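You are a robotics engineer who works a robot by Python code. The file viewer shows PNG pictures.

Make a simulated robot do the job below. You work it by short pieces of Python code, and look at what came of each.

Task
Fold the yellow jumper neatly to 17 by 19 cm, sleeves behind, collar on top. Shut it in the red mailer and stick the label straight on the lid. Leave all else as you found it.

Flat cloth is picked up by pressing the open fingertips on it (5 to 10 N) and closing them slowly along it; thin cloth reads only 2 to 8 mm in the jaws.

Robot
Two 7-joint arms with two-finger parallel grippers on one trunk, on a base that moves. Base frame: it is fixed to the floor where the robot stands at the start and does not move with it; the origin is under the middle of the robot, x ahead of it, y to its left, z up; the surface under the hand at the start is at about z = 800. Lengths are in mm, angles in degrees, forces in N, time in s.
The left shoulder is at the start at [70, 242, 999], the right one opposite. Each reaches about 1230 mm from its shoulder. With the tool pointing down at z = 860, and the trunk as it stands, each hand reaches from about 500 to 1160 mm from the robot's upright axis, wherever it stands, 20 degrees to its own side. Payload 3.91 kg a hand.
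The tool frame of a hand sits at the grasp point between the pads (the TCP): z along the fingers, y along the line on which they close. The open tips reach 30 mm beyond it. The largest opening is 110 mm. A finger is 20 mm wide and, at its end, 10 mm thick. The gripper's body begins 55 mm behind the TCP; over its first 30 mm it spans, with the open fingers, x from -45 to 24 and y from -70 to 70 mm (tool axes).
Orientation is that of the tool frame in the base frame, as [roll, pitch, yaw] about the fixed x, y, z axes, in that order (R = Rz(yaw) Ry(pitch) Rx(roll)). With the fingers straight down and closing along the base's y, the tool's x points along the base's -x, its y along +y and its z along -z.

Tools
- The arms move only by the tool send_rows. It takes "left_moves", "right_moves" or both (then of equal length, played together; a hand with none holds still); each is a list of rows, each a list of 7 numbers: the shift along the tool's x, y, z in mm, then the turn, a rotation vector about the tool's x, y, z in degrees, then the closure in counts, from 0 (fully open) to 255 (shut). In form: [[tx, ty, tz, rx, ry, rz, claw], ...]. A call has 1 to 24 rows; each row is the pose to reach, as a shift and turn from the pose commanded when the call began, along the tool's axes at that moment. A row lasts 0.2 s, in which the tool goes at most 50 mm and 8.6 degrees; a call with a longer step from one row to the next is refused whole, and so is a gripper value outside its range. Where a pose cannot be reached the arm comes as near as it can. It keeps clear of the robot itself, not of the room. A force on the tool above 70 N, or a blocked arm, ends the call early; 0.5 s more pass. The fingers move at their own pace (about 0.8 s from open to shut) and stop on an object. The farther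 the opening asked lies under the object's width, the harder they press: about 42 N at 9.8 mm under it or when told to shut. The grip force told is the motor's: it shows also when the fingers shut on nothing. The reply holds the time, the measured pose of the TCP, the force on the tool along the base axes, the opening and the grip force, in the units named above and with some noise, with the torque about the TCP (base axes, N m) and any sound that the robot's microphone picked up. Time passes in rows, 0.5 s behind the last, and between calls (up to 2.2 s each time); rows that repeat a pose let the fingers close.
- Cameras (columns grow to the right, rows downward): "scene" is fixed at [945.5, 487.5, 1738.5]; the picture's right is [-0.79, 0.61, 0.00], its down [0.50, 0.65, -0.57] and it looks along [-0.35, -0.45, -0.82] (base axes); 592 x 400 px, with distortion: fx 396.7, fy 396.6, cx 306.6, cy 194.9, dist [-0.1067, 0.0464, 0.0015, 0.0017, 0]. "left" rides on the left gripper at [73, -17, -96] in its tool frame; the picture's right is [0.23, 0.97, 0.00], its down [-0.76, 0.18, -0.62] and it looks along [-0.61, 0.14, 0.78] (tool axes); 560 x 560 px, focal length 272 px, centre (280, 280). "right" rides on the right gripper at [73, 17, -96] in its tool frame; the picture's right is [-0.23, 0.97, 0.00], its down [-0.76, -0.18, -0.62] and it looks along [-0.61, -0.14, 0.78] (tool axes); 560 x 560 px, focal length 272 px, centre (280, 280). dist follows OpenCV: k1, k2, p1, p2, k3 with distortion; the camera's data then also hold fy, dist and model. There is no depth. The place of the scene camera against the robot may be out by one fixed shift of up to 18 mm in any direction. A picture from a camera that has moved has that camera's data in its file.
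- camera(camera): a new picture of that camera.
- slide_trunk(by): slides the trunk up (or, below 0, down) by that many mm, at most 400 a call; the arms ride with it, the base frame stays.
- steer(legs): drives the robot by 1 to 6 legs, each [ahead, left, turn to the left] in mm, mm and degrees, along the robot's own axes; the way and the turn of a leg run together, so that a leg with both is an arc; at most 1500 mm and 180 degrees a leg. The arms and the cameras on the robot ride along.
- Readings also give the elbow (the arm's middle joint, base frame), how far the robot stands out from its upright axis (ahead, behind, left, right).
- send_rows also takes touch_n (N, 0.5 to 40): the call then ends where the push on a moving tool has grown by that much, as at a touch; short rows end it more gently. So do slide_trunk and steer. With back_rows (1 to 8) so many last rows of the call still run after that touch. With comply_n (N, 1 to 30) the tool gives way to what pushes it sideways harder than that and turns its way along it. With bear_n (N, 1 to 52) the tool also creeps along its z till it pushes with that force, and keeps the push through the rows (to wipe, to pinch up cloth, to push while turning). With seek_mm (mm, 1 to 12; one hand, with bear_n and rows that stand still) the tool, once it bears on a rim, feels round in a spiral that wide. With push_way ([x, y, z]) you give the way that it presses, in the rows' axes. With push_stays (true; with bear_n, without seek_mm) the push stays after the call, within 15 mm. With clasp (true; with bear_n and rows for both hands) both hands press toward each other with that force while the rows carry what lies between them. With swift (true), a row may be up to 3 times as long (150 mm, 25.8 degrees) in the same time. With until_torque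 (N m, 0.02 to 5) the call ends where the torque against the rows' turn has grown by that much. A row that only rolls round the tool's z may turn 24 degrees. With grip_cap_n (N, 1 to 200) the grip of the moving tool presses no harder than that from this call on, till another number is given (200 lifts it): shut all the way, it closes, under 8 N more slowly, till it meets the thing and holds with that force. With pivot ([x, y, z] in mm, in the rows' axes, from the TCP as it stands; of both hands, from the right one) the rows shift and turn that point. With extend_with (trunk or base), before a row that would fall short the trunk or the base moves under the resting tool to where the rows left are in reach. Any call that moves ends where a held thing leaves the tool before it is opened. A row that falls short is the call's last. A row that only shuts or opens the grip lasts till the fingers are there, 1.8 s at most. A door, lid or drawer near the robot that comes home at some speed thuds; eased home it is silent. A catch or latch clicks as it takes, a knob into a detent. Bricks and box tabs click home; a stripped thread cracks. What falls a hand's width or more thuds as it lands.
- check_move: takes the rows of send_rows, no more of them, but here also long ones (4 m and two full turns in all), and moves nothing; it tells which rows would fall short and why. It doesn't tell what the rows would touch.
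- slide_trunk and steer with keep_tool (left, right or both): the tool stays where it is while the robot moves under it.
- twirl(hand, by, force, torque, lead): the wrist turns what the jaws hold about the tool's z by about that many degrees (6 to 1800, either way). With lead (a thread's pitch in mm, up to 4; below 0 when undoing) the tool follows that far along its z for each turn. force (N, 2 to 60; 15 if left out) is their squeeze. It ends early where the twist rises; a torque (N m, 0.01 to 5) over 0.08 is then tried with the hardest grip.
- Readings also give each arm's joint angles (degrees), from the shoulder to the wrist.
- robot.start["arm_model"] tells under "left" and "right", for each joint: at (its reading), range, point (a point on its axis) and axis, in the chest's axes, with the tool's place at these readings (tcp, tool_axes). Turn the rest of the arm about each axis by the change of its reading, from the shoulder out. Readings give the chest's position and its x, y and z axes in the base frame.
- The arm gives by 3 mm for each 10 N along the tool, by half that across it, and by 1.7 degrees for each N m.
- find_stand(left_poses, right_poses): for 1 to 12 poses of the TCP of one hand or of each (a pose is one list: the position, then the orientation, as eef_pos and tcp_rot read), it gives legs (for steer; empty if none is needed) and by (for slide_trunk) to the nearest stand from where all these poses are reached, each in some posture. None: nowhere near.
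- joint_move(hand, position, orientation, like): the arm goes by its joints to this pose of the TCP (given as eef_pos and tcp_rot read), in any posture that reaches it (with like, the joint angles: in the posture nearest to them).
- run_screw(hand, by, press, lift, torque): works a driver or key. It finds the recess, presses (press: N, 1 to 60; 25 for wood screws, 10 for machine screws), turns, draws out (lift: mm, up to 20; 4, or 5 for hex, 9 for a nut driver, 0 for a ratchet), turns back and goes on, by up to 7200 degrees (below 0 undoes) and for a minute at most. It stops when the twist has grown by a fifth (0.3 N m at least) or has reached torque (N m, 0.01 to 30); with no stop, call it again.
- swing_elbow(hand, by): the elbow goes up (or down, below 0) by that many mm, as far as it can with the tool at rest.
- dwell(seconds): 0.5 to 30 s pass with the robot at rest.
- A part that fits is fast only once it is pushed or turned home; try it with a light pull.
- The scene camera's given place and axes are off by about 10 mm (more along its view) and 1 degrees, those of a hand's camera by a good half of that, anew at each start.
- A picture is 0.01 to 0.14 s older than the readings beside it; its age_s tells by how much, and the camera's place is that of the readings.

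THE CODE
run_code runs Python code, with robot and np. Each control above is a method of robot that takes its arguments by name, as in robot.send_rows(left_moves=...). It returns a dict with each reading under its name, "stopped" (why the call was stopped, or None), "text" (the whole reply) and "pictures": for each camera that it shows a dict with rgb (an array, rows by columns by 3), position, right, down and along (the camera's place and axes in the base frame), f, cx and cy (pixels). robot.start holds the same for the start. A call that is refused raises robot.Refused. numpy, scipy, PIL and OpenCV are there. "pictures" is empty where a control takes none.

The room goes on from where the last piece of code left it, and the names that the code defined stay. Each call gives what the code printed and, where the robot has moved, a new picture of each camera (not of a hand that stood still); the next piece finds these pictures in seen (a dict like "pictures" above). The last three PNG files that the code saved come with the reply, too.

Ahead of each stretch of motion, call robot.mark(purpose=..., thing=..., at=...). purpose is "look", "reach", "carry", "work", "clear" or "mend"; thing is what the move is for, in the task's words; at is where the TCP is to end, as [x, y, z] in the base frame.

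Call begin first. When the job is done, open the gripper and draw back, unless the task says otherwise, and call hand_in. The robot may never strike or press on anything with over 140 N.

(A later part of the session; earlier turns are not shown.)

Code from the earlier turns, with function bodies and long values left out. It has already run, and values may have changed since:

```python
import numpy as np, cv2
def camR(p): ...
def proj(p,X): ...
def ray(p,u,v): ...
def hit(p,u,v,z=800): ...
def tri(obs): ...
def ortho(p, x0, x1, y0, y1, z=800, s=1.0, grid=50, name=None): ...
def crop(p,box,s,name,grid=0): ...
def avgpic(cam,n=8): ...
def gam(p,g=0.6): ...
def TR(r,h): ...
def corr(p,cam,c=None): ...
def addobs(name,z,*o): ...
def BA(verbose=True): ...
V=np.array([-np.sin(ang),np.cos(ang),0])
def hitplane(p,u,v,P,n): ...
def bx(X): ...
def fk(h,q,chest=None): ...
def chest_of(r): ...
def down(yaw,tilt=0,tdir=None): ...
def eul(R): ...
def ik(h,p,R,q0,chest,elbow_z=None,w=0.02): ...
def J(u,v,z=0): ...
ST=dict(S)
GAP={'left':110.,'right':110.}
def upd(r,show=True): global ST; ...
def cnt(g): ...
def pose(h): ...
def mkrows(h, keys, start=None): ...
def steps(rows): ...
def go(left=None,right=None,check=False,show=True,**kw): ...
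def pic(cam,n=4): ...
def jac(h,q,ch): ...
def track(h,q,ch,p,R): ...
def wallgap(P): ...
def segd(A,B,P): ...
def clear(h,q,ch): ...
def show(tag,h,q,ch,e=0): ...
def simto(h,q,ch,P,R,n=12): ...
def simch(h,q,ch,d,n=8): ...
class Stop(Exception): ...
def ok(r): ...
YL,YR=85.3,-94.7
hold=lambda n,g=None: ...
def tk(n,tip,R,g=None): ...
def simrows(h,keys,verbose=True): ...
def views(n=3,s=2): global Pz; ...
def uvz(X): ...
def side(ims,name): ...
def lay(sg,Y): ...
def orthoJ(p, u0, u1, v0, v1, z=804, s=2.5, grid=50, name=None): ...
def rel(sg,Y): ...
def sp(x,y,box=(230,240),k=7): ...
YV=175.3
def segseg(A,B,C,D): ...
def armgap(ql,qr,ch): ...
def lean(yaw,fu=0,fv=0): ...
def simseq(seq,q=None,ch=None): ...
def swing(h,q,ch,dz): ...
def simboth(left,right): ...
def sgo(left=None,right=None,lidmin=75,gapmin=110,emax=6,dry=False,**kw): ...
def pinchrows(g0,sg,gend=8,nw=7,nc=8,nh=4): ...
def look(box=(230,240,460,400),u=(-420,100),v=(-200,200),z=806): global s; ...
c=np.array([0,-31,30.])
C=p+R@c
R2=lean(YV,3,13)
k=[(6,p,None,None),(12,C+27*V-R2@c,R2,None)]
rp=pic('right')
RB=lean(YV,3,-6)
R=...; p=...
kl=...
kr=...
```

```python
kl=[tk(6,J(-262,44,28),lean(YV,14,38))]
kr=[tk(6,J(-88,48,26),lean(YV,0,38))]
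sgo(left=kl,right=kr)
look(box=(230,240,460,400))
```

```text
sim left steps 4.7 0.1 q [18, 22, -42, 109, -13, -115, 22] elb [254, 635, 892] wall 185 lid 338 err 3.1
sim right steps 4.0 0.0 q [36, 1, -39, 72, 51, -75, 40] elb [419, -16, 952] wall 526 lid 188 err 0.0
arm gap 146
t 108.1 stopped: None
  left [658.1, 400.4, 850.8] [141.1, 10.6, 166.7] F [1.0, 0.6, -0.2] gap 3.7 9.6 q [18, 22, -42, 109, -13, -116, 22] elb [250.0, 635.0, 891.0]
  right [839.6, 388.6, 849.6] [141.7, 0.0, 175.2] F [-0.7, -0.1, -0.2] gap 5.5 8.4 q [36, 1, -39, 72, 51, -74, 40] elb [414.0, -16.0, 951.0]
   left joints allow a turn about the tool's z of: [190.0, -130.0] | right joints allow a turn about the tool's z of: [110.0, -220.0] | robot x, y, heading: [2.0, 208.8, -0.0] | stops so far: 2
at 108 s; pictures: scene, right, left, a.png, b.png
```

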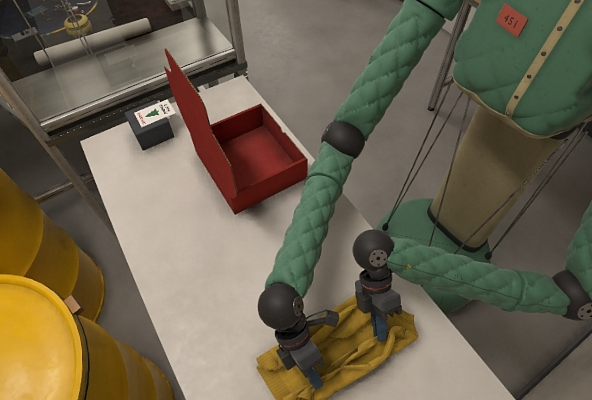

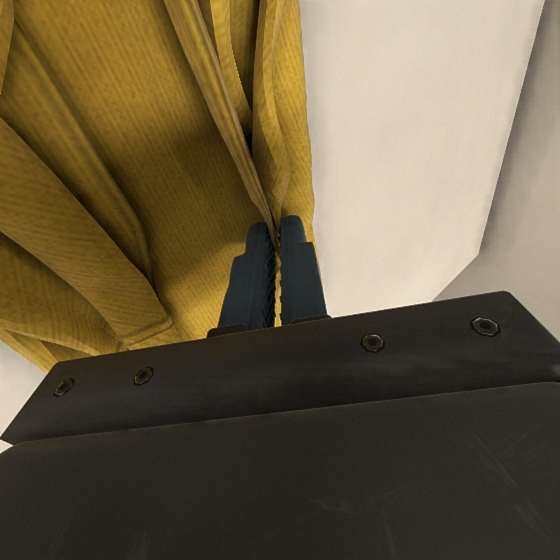

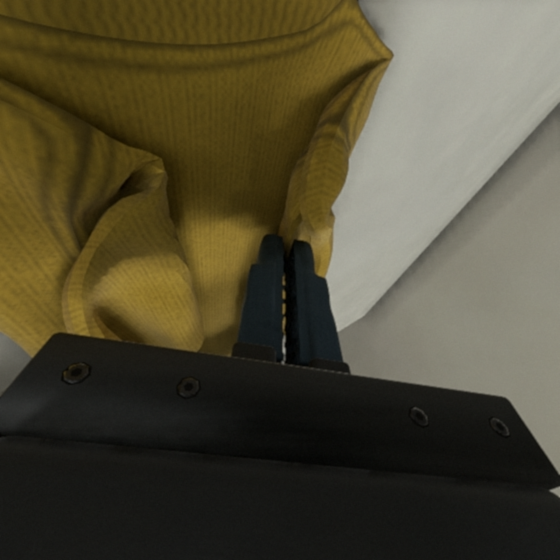

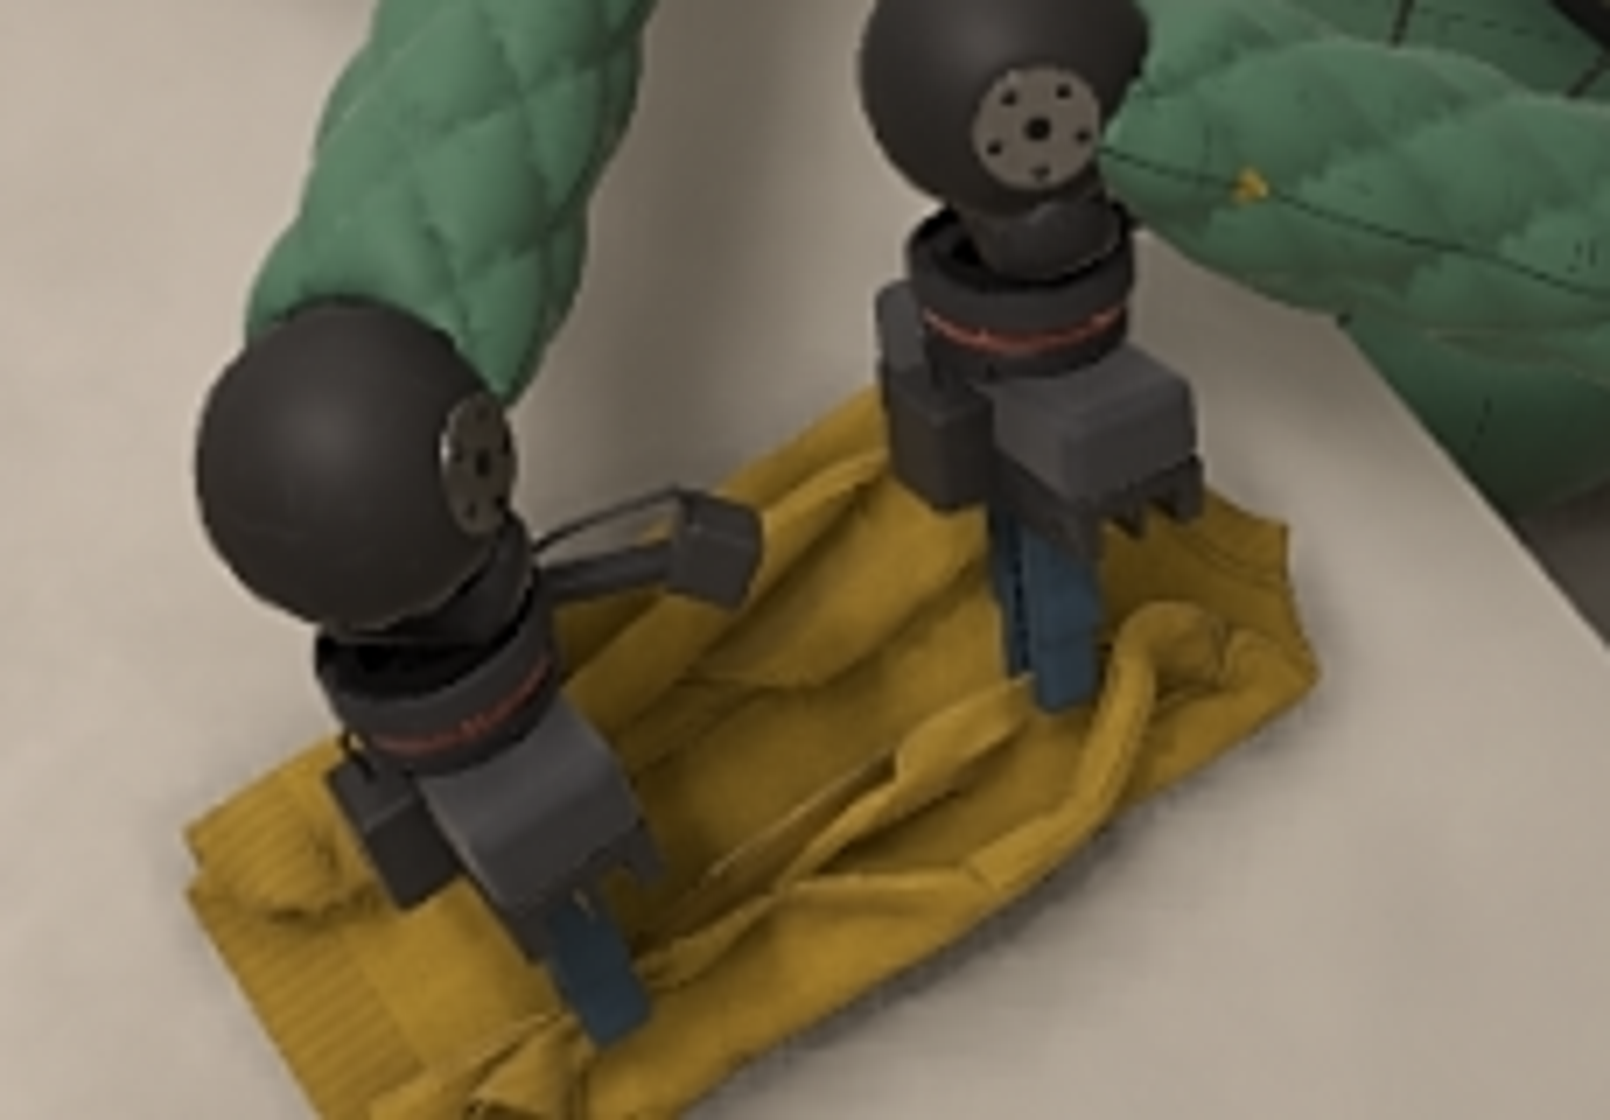

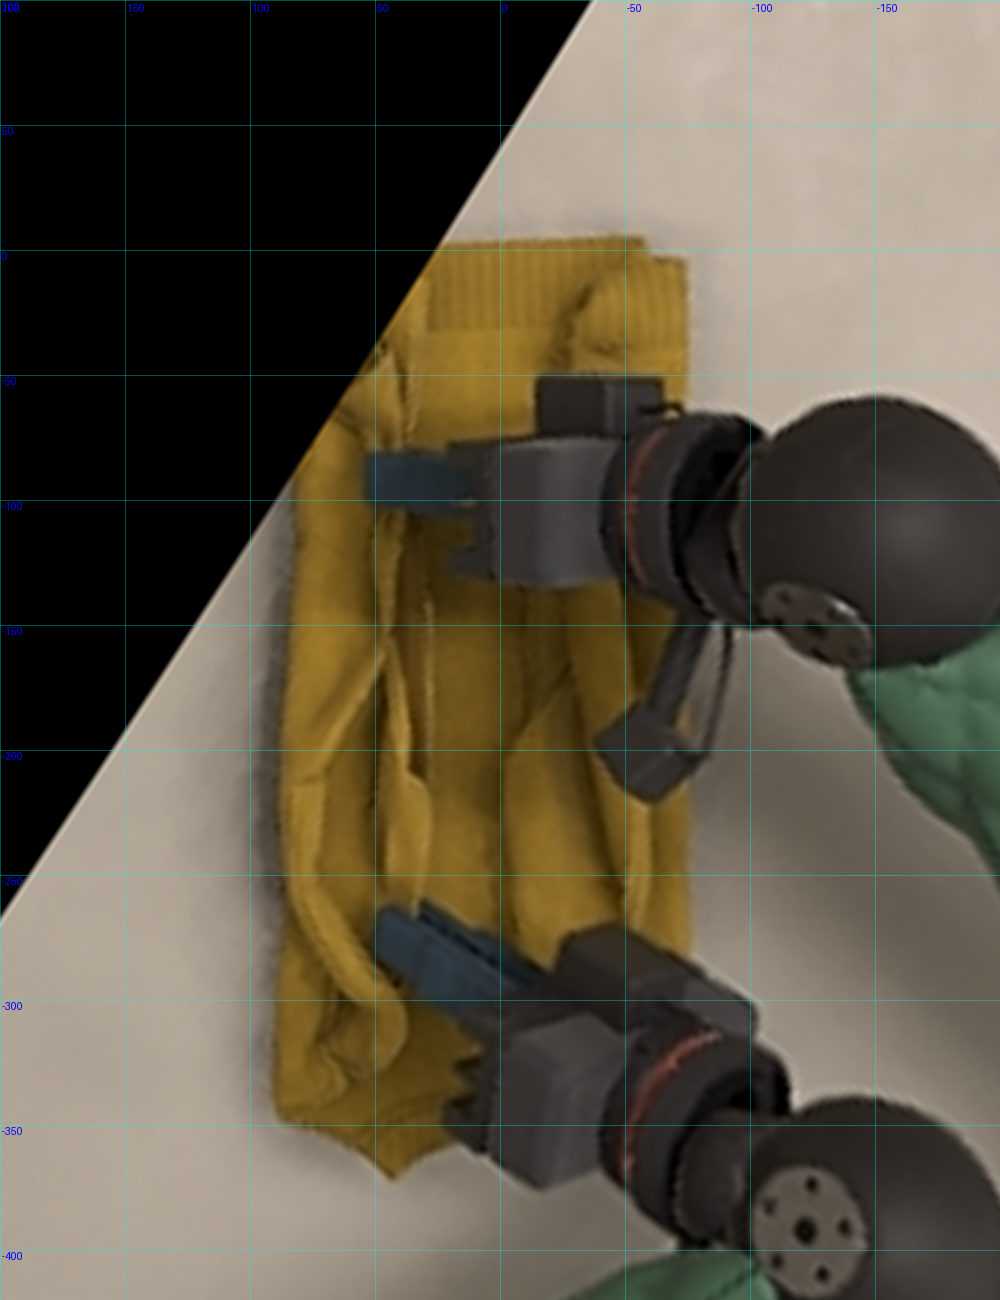

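```python
kl=[tk(5,J(-262,48,15),lean(YV,14,40))]
kr=[tk(5,J(-88,62,14),lean(YV,0,40))]
sgo(left=kl,right=kr)
s=pic('scene',8); orthoJ(s,-420,100,-200,200,z=806,name='b.png',grid=25)
```

```text
sim left steps 2.8 0.4 q [17, 22, -42, 108, -16, -114, 21] elb [247, 631, 888] wall 235 lid 336 err 1.3
sim right steps 3.7 0.3 q [36, 0, -38, 69, 52, -72, 38] elb [415, -5, 949] wall 540 lid 190 err 0.0
arm gap 137
t 109.6 stopped: None
  left [659.3, 403.3, 837.9] [139.2, 10.9, 166.3] F [0.7, 0.5, -0.4] gap 3.7 9.6 q [18, 22, -43, 108, -15, -115, 22] elb [249.0, 637.0, 891.0]
  right [840.9, 402.3, 837.1] [140.4, -0.3, 175.3] F [-0.1, -0.4, 0.5] gap 5.5 8.4 q [36, 0, -38, 69, 52, -72, 38] elb [413.0, -4.0, 950.0]
   left joints allow a turn about the tool's z of: [260.0, -140.0] | right joints allow a turn about the tool's z of: [100.0, -220.0] | robot x, y, heading: [2.0, 208.8, -0.0] | stops so far: 2
at 110 s; pictures: scene, right, left, b.png
```

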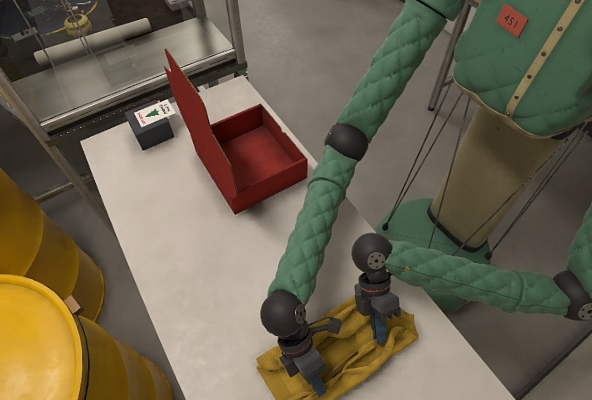

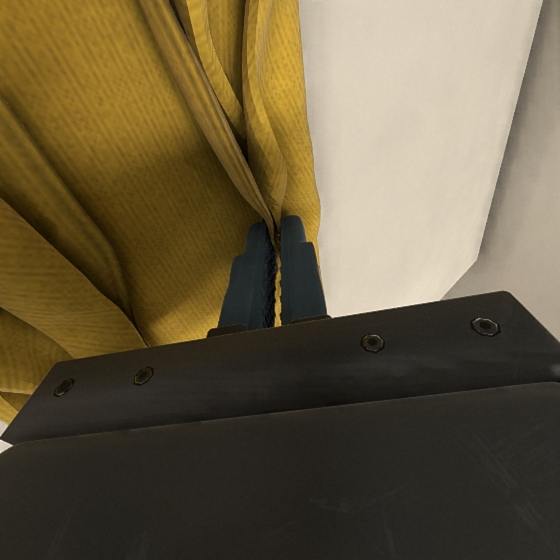

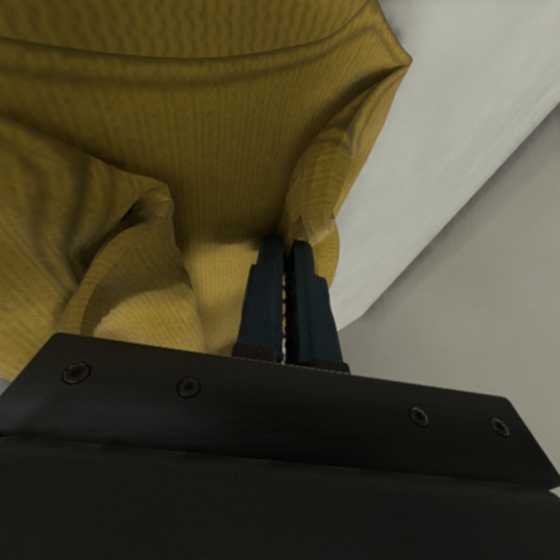

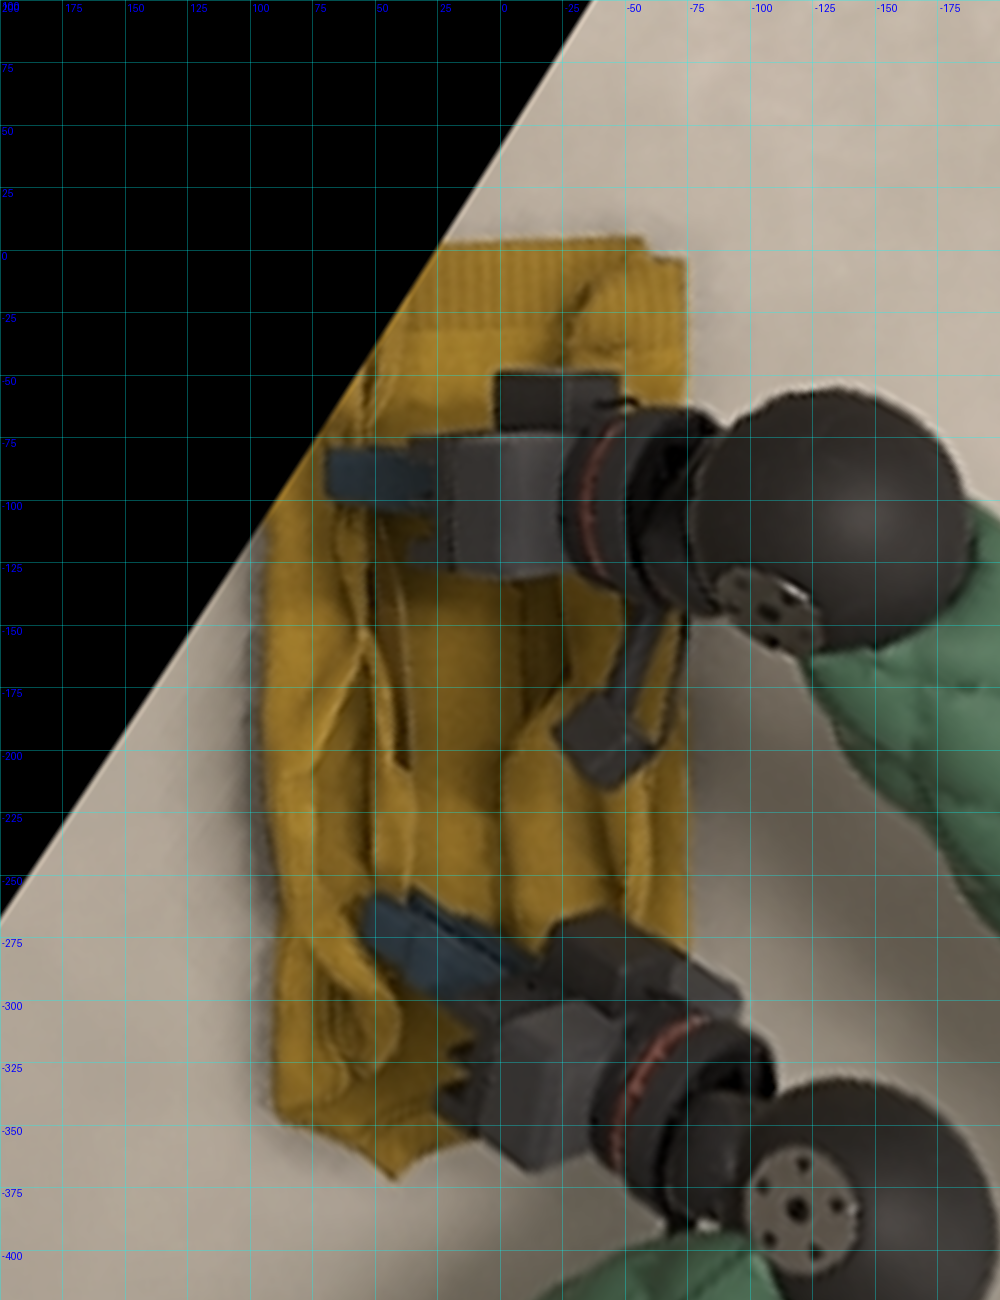

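```python
robot.mark(purpose='clear',thing='yellow jumper',at=list(J(-262,10,85)))
kl=[tk(3,J(-262,47,19),lean(YV,14,40),18),tk(7,J(-262,17,36),lean(YV,16,36),24),tk(11,J(-266,15,66),lean(YV,18,24),30)]
kr=[tk(3,J(-88,61,19),lean(YV,0,40),18),tk(7,J(-88,28,34),lean(YV,0,38),26),tk(11,J(-92,0,66),lean(YV,3,28),30)]
sgo(left=kl,right=kr)
robot.mark(purpose='reach',thing='yellow jumper',at=list(J(-335,70,110)))
kl=[tk(8,J(-300,70,85),lean(140,20,4)),tk(20,J(-345,78,85),lean(YL,16,-7),36)]
kr=[tk(8,J(-170,-75,90),lean(210,10,14)),tk(20,J(-345,-66,85),lean(YR,16,7),36)]
sgo(left=kl,right=kr)
look()
```

```text
sim left steps 10.9 3.9 q [15, 19, -34, 117, -6, -112, 21] elb [232, 616, 877] wall 229 lid 324 err 0.5
sim right steps 12.0 3.5 q [38, 5, -41, 80, 45, -83, 48] elb [429, -53, 961] wall 539 lid 171 err 0.1
arm gap 136
t 112.4 stopped: None
  left [651.4, 378.2, 892.4] [154.9, 16.6, 168.0] F [0.6, 0.2, -0.3] gap 29.9 0.0 q [15, 20, -35, 116, -5, -112, 23] elb [234.0, 623.0, 881.0]
  right [830.6, 345.4, 891.9] [151.6, 3.1, 173.9] F [-0.1, -0.2, 0.0] gap 28.6 0.0 q [38, 5, -41, 80, 45, -83, 48] elb [424.0, -53.0, 959.0]
   left joints allow a turn about the tool's z of: [270.0, -100.0] | right joints allow a turn about the tool's z of: [110.0, -230.0] | robot x, y, heading: [2.0, 208.8, -0.0] | stops so far: 2
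sim left steps 12.4 4.7 q [13, 49, -34, 128, 42, -86, -44] elb [186, 847, 1015] wall 24 lid 382 err 0.3
sim right steps 18.0 5.1 q [45, 22, -77, 118, 34, -96, -1] elb [447, -196, 1013] wall 552 lid 167 err 0.0
arm gap 163
Traceback (most recent call last):
  File "code47", line 9, in <module>
    sgo(left=kl,right=kr)
    ~~~^^^^^^^^^^^^^^^^^^
  File "code35", line 20, in sgo
    if w<105 or l<lidmin or e>emax or st[0]>50 or st[1]>8.6: raise Stop('sim refuses')
                                                             ^^^^^^^^^^^^^^^^^^^^^^^^^
Stop: sim refuses
at 112 s; pictures: scene, right, left
```

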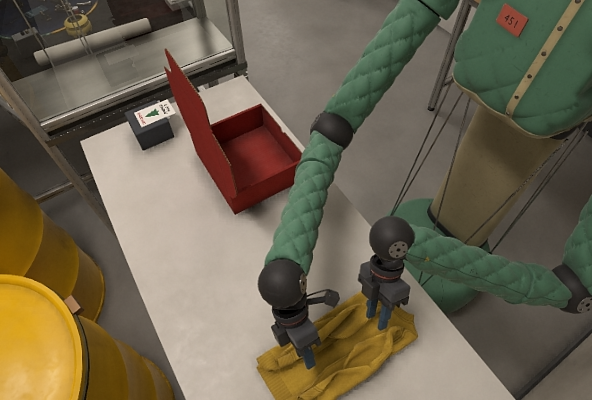

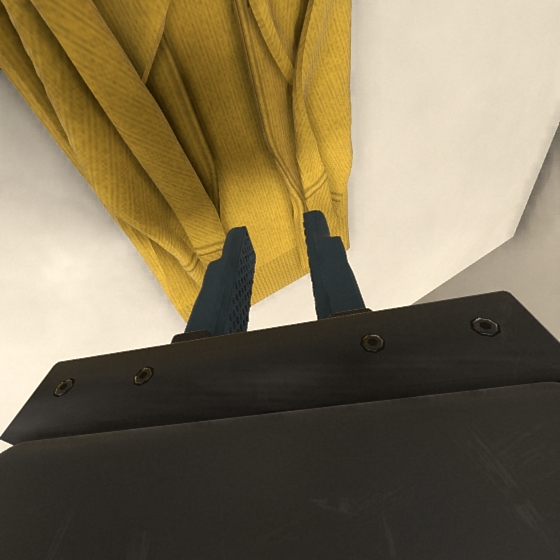

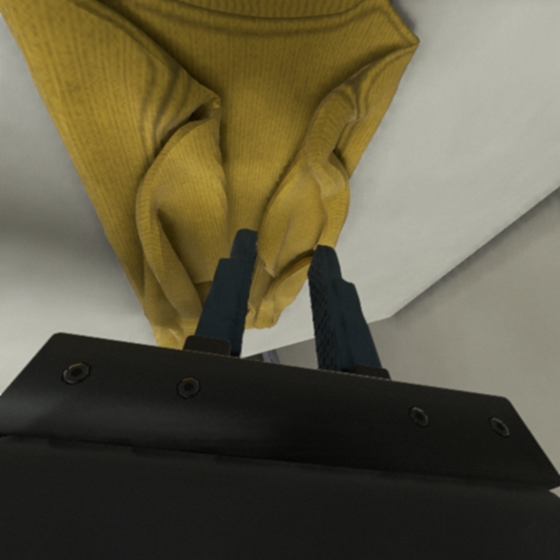

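```python
look()
for sw in (-25,-40):
  for fu0 in (16,22):
    seq=[('sw',sw,None),
     ('m',(J(-300,60,70),lean(140,fu0+3,4)),(J(-170,-75,80),lean(210,10,14))),
     ('pre',(J(-340,72,50),lean(YL,fu0,-5)),(J(-340,-60,50),lean(YR,fu0,5))),
     ('grip',(J(-340,70,6),lean(YL,10,-4)),(J(-340,-58,6),lean(YR,10,4))),
     ('up',(J(-290,70,100),lean(YL,18,-4)),(J(-290,-58,100),lean(YR,18,4))),
     ('apex',(J(-170,70,160),lean(YL,12,-4)),(J(-170,-58,160),lean(YR,12,4))),
     ('end',(J(-30,70,30),lean(YL,-15,-4)),(J(-30,-58,30),lean(YR,-15,4)))]
    simseq(seq); print()
```

```text
sw l [11, 14, -28, 117, -13, -111, 14] [205, 565, 856] (0, 0) 0 GAP 184
m l [7, 25, -21, 122, 17, -101, -11] [167, 672, 883] (200, 372) 0 r [39, 16, -54, 97, 40, -90, 28] [425, -155, 975] (566, 172) 0 GAP 207
pre l [8, 41, -29, 124, 35, -89, -51] [163, 797, 961] (76, 468) 0 r [44, 20, -78, 113, 32, -94, -2] [443, -184, 1003] (536, 192) 0 GAP 146
grip l [9, 40, -32, 119, 36, -91, -52] [173, 783, 952] (77, 495) 0 r [43, 20, -78, 107, 37, -92, -5] [434, -177, 992] (531, 274) 0 GAP 139
up l [15, 39, -29, 122, 36, -94, -51] [215, 781, 963] (87, 475) 0 r [49, 20, -76, 111, 35, -96, -4] [472, -177, 1033] (530, 245) 0 GAP 139
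apex l [31, 32, -31, 108, 43, -103, -56] [341, 727, 987] (91, 449) 0 r [56, 17, -69, 98, 48, -96, -15] [517, -158, 1084] (531, 166) 0 GAP 139
end l [49, 17, -39, 58, 47, -106, -73] [484, 591, 1045] (139, 448) 0 r [60, 2, -65, 47, 66, -93, -46] [548, -19, 1108] (530, 109) 0 GAP 139

sw l [11, 14, -28, 117, -13, -111, 14] [205, 565, 856] (0, 0) 0 GAP 184
m l [5, 27, -22, 124, 14, -95, -9] [149, 690, 888] (184, 373) 0 r [39, 16, -54, 97, 40, -90, 28] [425, -155, 975] (566, 172) 0 GAP 213
pre l [7, 44, -32, 126, 31, -82, -48] [154, 818, 977] (55, 469) 0 r [45, 21, -81, 114, 26, -94, 0] [443, -186, 1005] (536, 193) 0 GAP 145
grip l [11, 42, -35, 119, 38, -89, -50] [183, 798, 966] (57, 495) 0 r [43, 20, -79, 107, 37, -91, -5] [436, -178, 994] (531, 273) 0 GAP 139
up l [17, 41, -32, 122, 38, -92, -49] [223, 797, 978] (71, 475) 0 r [49, 20, -76, 111, 35, -96, -4] [474, -178, 1035] (530, 244) 0 GAP 139
apex l [33, 34, -33, 108, 45, -101, -55] [345, 741, 1000] (75, 449) 0 r [56, 17, -69, 98, 48, -95, -15] [518, -159, 1087] (531, 166) 0 GAP 139
end l [49, 18, -42, 58, 49, -105, -72] [486, 598, 1051] (125, 448) 0 r [60, 2, -66, 47, 66, -93, -46] [549, -20, 1109] (530, 108) 0 GAP 139

sw l [8, 7, -23, 117, -19, -108, 6] [179, 508, 841] (0, 0) 0 GAP 184
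m l [4, 18, -15, 122, 11, -103, -19] [148, 610, 856] (264, 372) 0 r [39, 16, -54, 97, 40, -90, 28] [425, -155, 975] (566, 172) 0 GAP 207
pre l [4, 35, -22, 124, 32, -93, -57] [139, 751, 921] (124, 468) 0 r [44, 20, -78, 113, 32, -94, -2] [443, -184, 1003] (536, 192) 0 GAP 146
grip l [5, 33, -25, 119, 32, -95, -59] [148, 740, 916] (125, 495) 0 r [43, 20, -78, 107, 37, -92, -5] [434, -177, 992] (531, 274) 0 GAP 139
up l [11, 33, -23, 122, 32, -98, -58] [196, 736, 925] (133, 475) 0 r [49, 20, -76, 111, 35, -96, -4] [472, -177, 1033] (530, 245) 0 GAP 139
apex l [28, 27, -25, 108, 38, -107, -61] [332, 688, 956] (137, 449) 0 r [56, 17, -69, 98, 48, -96, -15] [517, -158, 1084] (531, 166) 0 GAP 139
end l [47, 15, -33, 58, 41, -108, -75] [478, 572, 1030] (177, 448) 0 r [60, 2, -65, 47, 66, -93, -46] [548, -19, 1108] (530, 109) 0 GAP 139

sw l [8, 7, -23, 117, -19, -108, 6] [179, 508, 841] (0, 0) 0 GAP 184
m l [2, 20, -16, 124, 10, -97, -17] [127, 627, 859] (248, 373) 0 r [39, 16, -54, 97, 40, -90, 28] [425, -155, 975] (566, 172) 0 GAP 213
pre l [3, 38, -24, 126, 29, -86, -54] [127, 775, 937] (101, 469) 0 r [45, 21, -81, 114, 26, -94, 0] [443, -186, 1005] (536, 193) 0 GAP 145
grip l [7, 36, -27, 119, 34, -94, -56] [158, 758, 930] (102, 495) 0 r [43, 20, -79, 107, 37, -91, -5] [436, -178, 994] (531, 273) 0 GAP 139
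up l [13, 36, -25, 122, 34, -96, -55] [204, 755, 939] (114, 475) 0 r [49, 20, -76, 111, 35, -96, -4] [474, -178, 1035] (530, 244) 0 GAP 139
apex l [29, 29, -27, 108, 40, -105, -59] [336, 705, 968] (117, 449) 0 r [56, 17, -69, 98, 48, -95, -15] [518, -159, 1087] (531, 166) 0 GAP 139
end l [47, 16, -36, 58, 43, -108, -74] [480, 580, 1036] (161, 448) 0 r [60, 2, -66, 47, 66, -93, -46] [549, -20, 1109] (530, 108) 0 GAP 139
at 112 s; pictures: a.png, b.png
```

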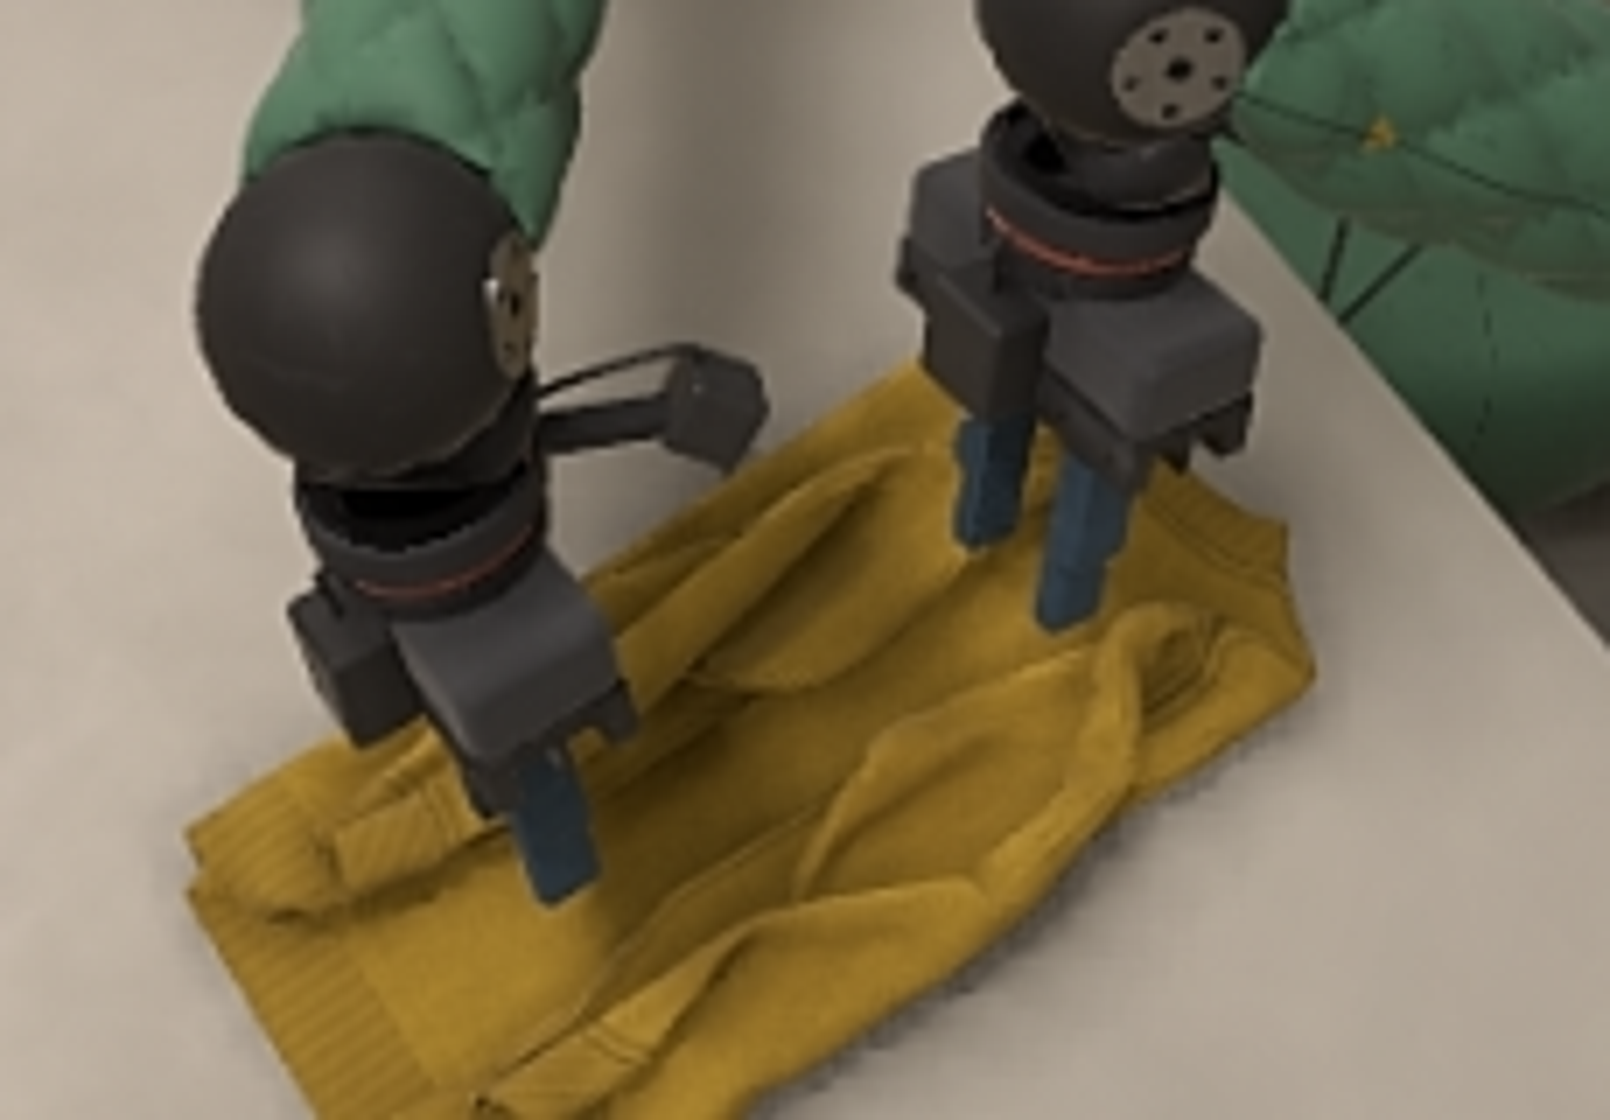

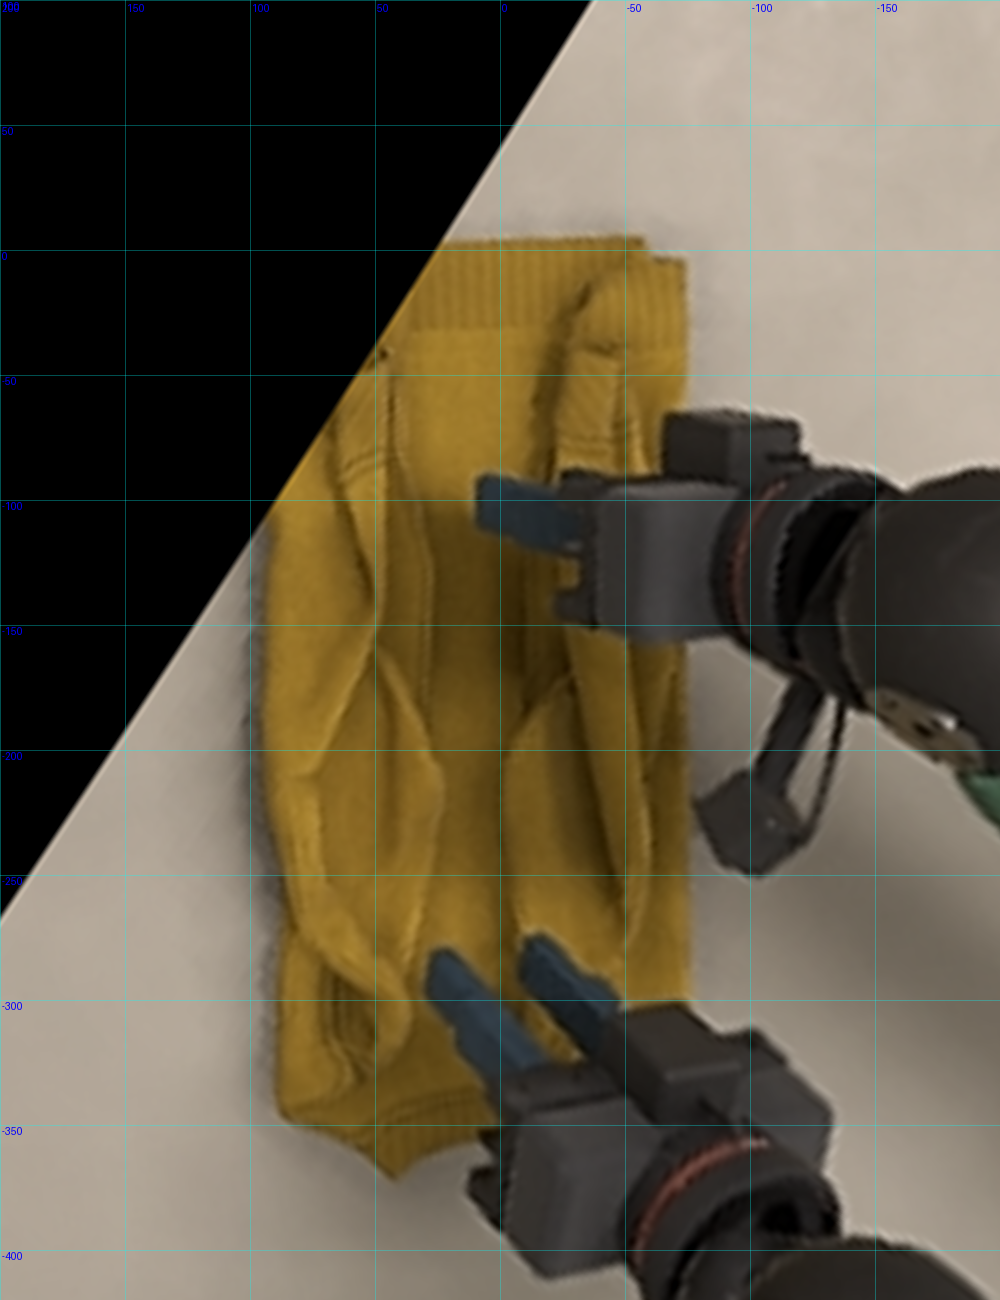

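```python
robot.mark(purpose='reach',thing='yellow jumper',at=list(J(-345,74,36)))
ok(upd(robot.swing_elbow(hand='left',by=-42),False))
kl=[tk(8,J(-300,60,70),lean(140,17,4)),tk(17,J(-339,73,48),lean(YL+3,13,-4),31),tk(20,J(-340,73,30),lean(YL,11,-4)),tk(23,J(-340,73,17),lean(YL,10,-4))]
kr=[tk(8,J(-180,-75,80),lean(210,10,14)),tk(17,J(-337,-66,52),lean(YR-5,13,5),31),tk(20,J(-345,-62,30),lean(YR,11,4)),tk(23,J(-345,-62,17),lean(YR,10,4))]
sgo(left=kl,right=kr)
look()
```

```text
sim left steps 10.3 7.0 q [5, 32, -22, 121, 32, -98, -60] elb [143, 731, 910] wall 142 lid 380 err 0.2
sim right steps 22.7 7.1 q [43, 20, -78, 110, 37, -93, -4] elb [436, -185, 996] wall 537 lid 168 err 0.1
arm gap 146
t 118.9 stopped: None
  left [586.8, 455.9, 845.9] [170.2, 3.8, 85.0] F [-0.1, 0.2, 0.0] gap 29.9 0.0 q [5, 32, -23, 120, 32, -98, -60] elb [142.0, 732.0, 910.0]
  right [571.5, 317.8, 847.2] [-170.4, 3.7, -94.8] F [-0.5, 0.0, 0.0] gap 31.5 0.0 q [44, 20, -78, 110, 37, -93, -4] elb [434.0, -183.0, 997.0]
   left joints allow a turn about the tool's z of: [140.0, -130.0] | right joints allow a turn about the tool's z of: [180.0, -210.0] | robot x, y, heading: [2.0, 208.8, -0.0] | stops so far: 2
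at 119 s; pictures: scene, right, left, a.png, b.png
```

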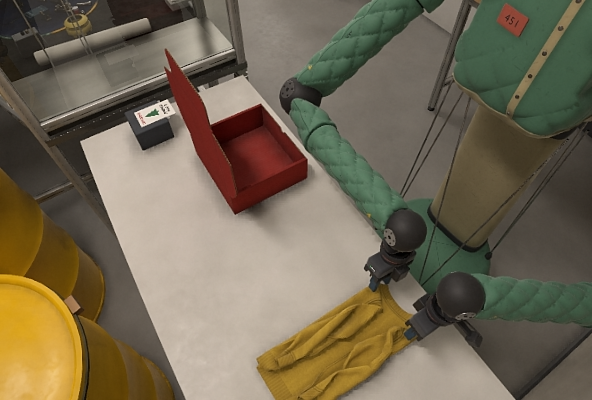

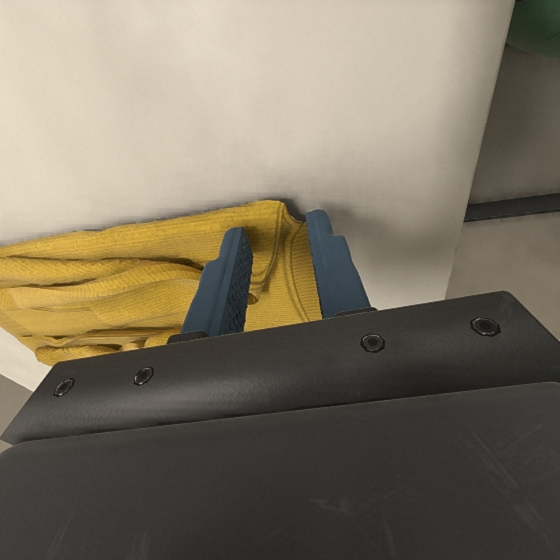

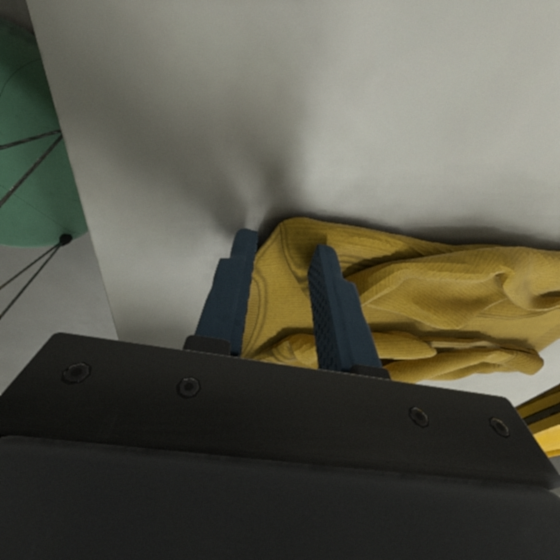

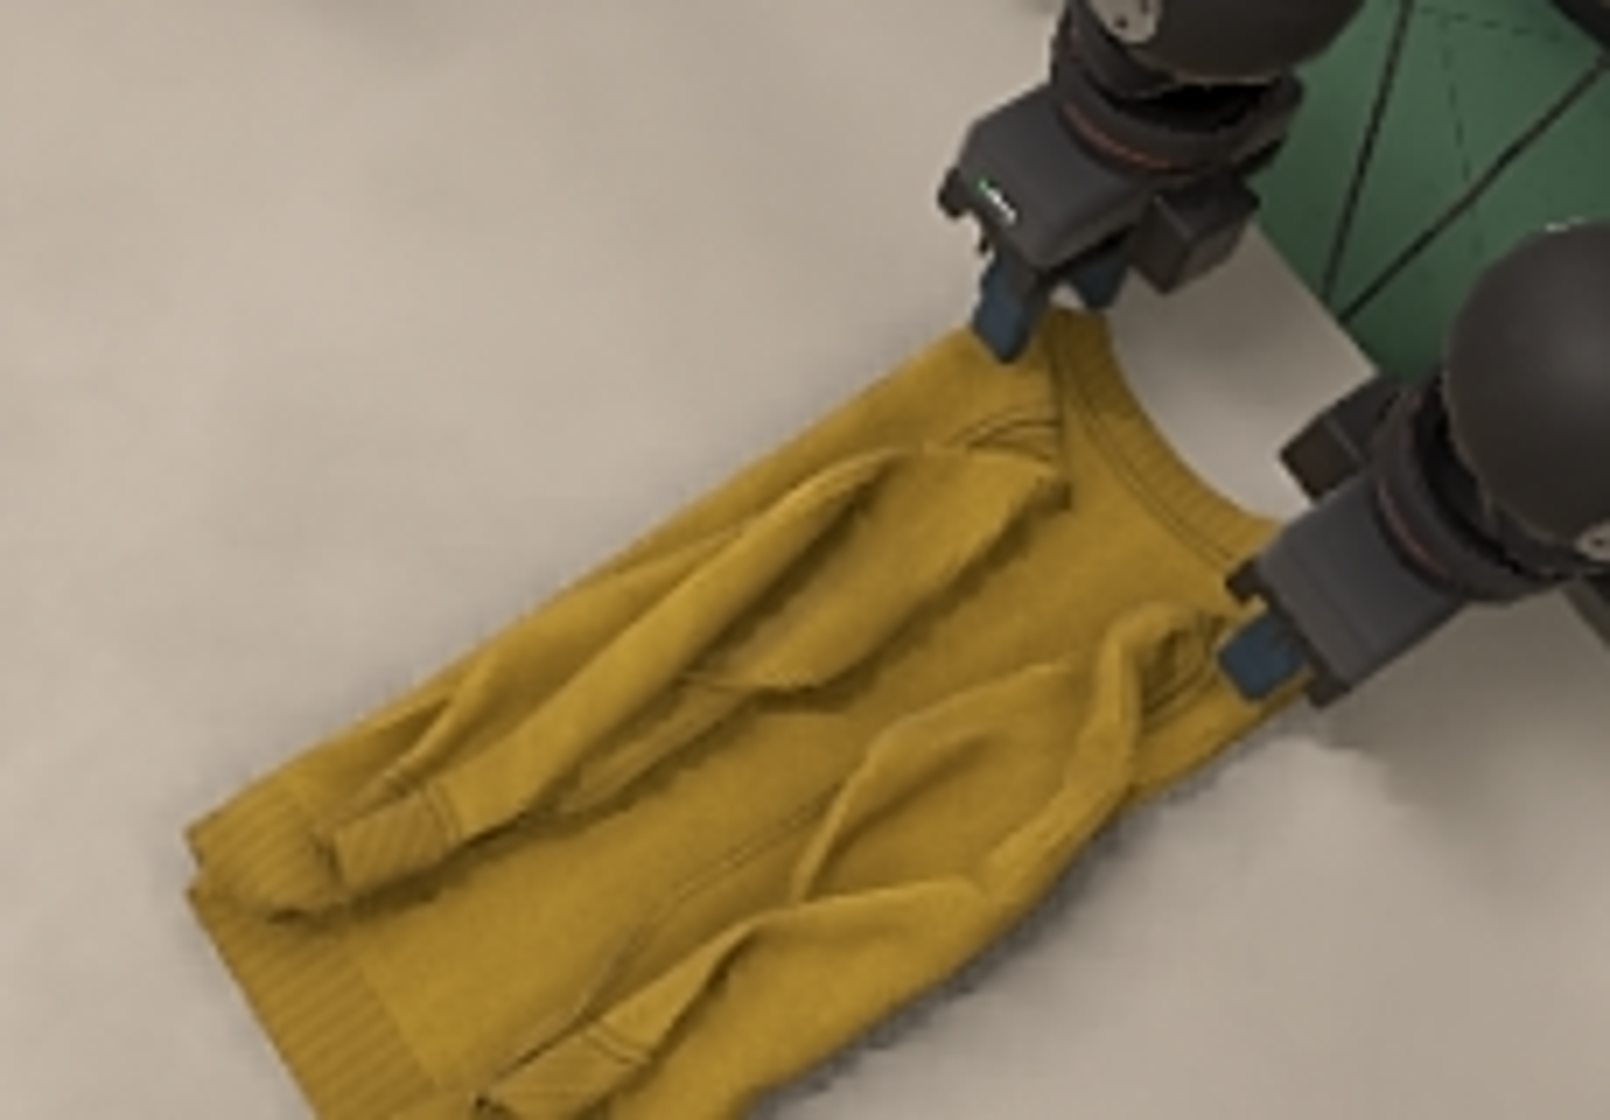

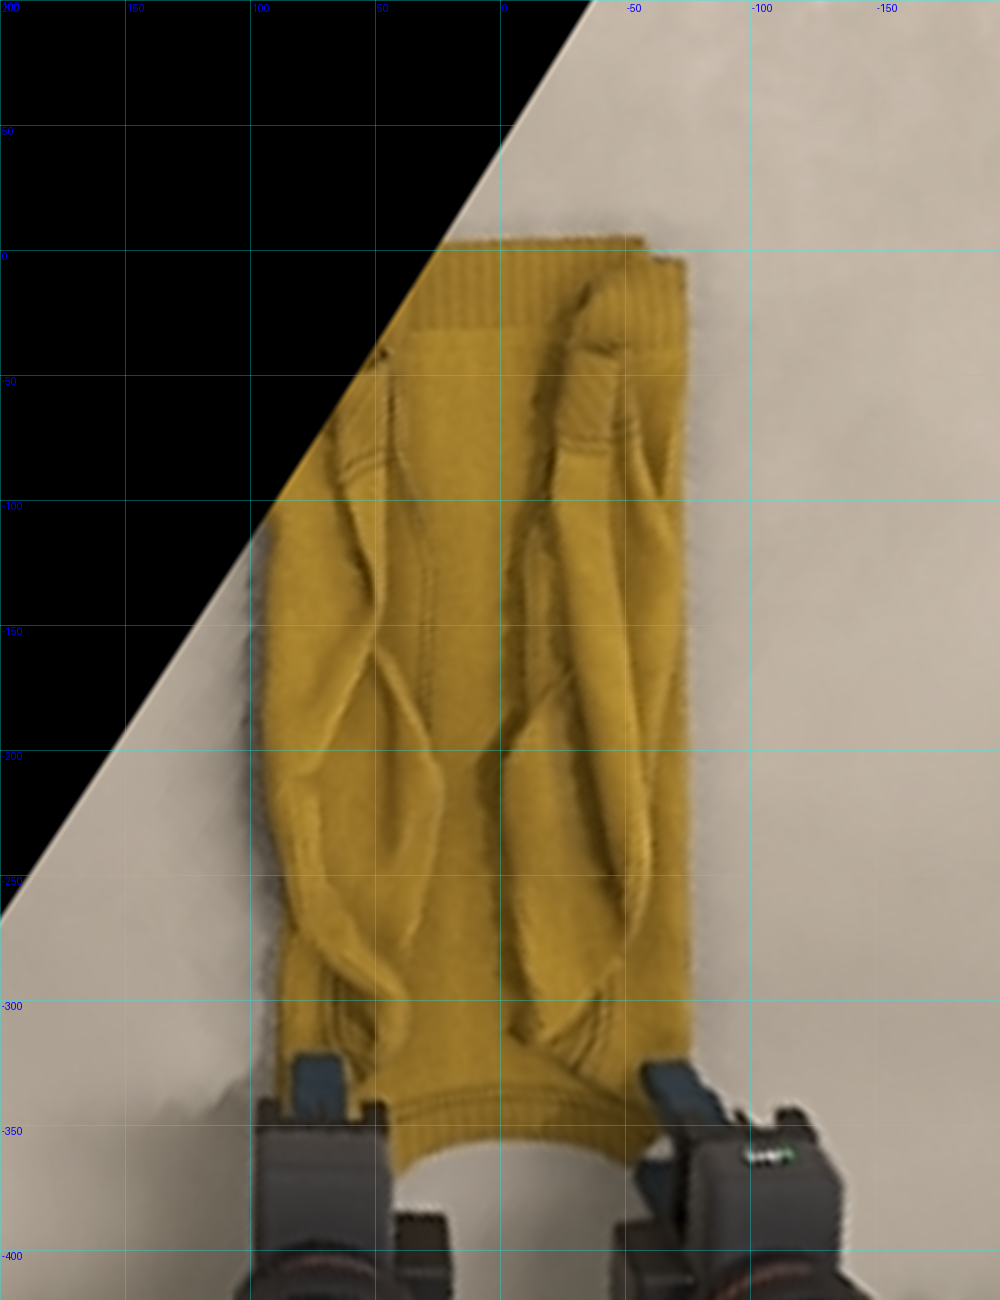

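```python
robot.mark(purpose='work',thing='yellow jumper',at=list(J(-52,73,62)))
ok(upd(robot.send_rows(left_moves=pinchrows(30,1),right_moves=pinchrows(31,-1),bear_n=6))); GAP.update(left=0,right=0)
T={}
for h in ('left','right'): p,R=pose(h); T[h]=uvz(p+30*R[:,2]); print(h,T[h])
assert min(ST['left_finger_gap'],ST['right_finger_gap'])>2
def arc(h,Y,fv,du):
    v=T[h][1]
    return [tk(4,J(-315+du,v,45),lean(Y,14,fv)),tk(9,J(-262+du,v,108),lean(Y,16,fv)),tk(14,J(-180,v,138+-du),lean(Y,10,fv)),tk(19,J(-105-du,v,112),lean(Y,-2,fv)),tk(24,J(-66-du,v,62),lean(Y,-12,fv))]
sgo(left=arc('left',YL,-4,0),right=arc('right',YR,4,-5))
look()
```

```text
t 122.9 stopped: None
  left [601.0, 453.8, 834.1] [170.3, 4.2, 85.1] F [-1.2, 0.2, 4.5] gap 3.3 10.0 q [6, 32, -23, 118, 32, -96, -60] elb [151.0, 727.0, 908.0]
  right [584.7, 317.6, 833.6] [-170.1, 3.7, -94.9] F [-1.4, 0.4, 5.8] gap 3.7 10.9 q [43, 20, -78, 107, 37, -91, -5] elb [434.0, -181.0, 996.0]
   left joints allow a turn about the tool's z of: [140.0, -130.0] | right joints allow a turn about the tool's z of: [180.0, -210.0] | robot x, y, heading: [2.0, 208.8, -0.0] | stops so far: 2
left [-326.   72.    5.]
right [-331.  -61.    4.]
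sim left steps 19.4 2.6 q [42, 18, -30, 72, 40, -113, -71] elb [440, 601, 1003] wall 143 lid 449 err 0.3
sim right steps 21.0 2.6 q [58, 8, -65, 62, 65, -95, -38] elb [537, -71, 1098] wall 535 lid 106 err 0.3
arm gap 145
t 128.7 stopped: None
  left [871.0, 431.3, 889.6] [-168.2, 3.8, 85.3] F [0.0, -0.6, -0.1] gap 3.3 9.0 q [47, 26, -45, 74, 55, -106, -64] elb [453.0, 664.0, 1049.0]
  right [866.6, 294.9, 887.3] [168.0, 4.1, -94.5] F [-0.5, 0.3, 0.3] gap 3.5 10.0 q [58, 8, -65, 64, 64, -95, -38] elb [535.0, -73.0, 1093.0]
   left joints allow a turn about the tool's z of: [110.0, -240.0] | right joints allow a turn about the tool's z of: [230.0, -130.0] | robot x, y, heading: [2.0, 208.8, -0.0] | stops so far: 2
at 129 s; pictures: scene, right, left, a.png, b.png
```

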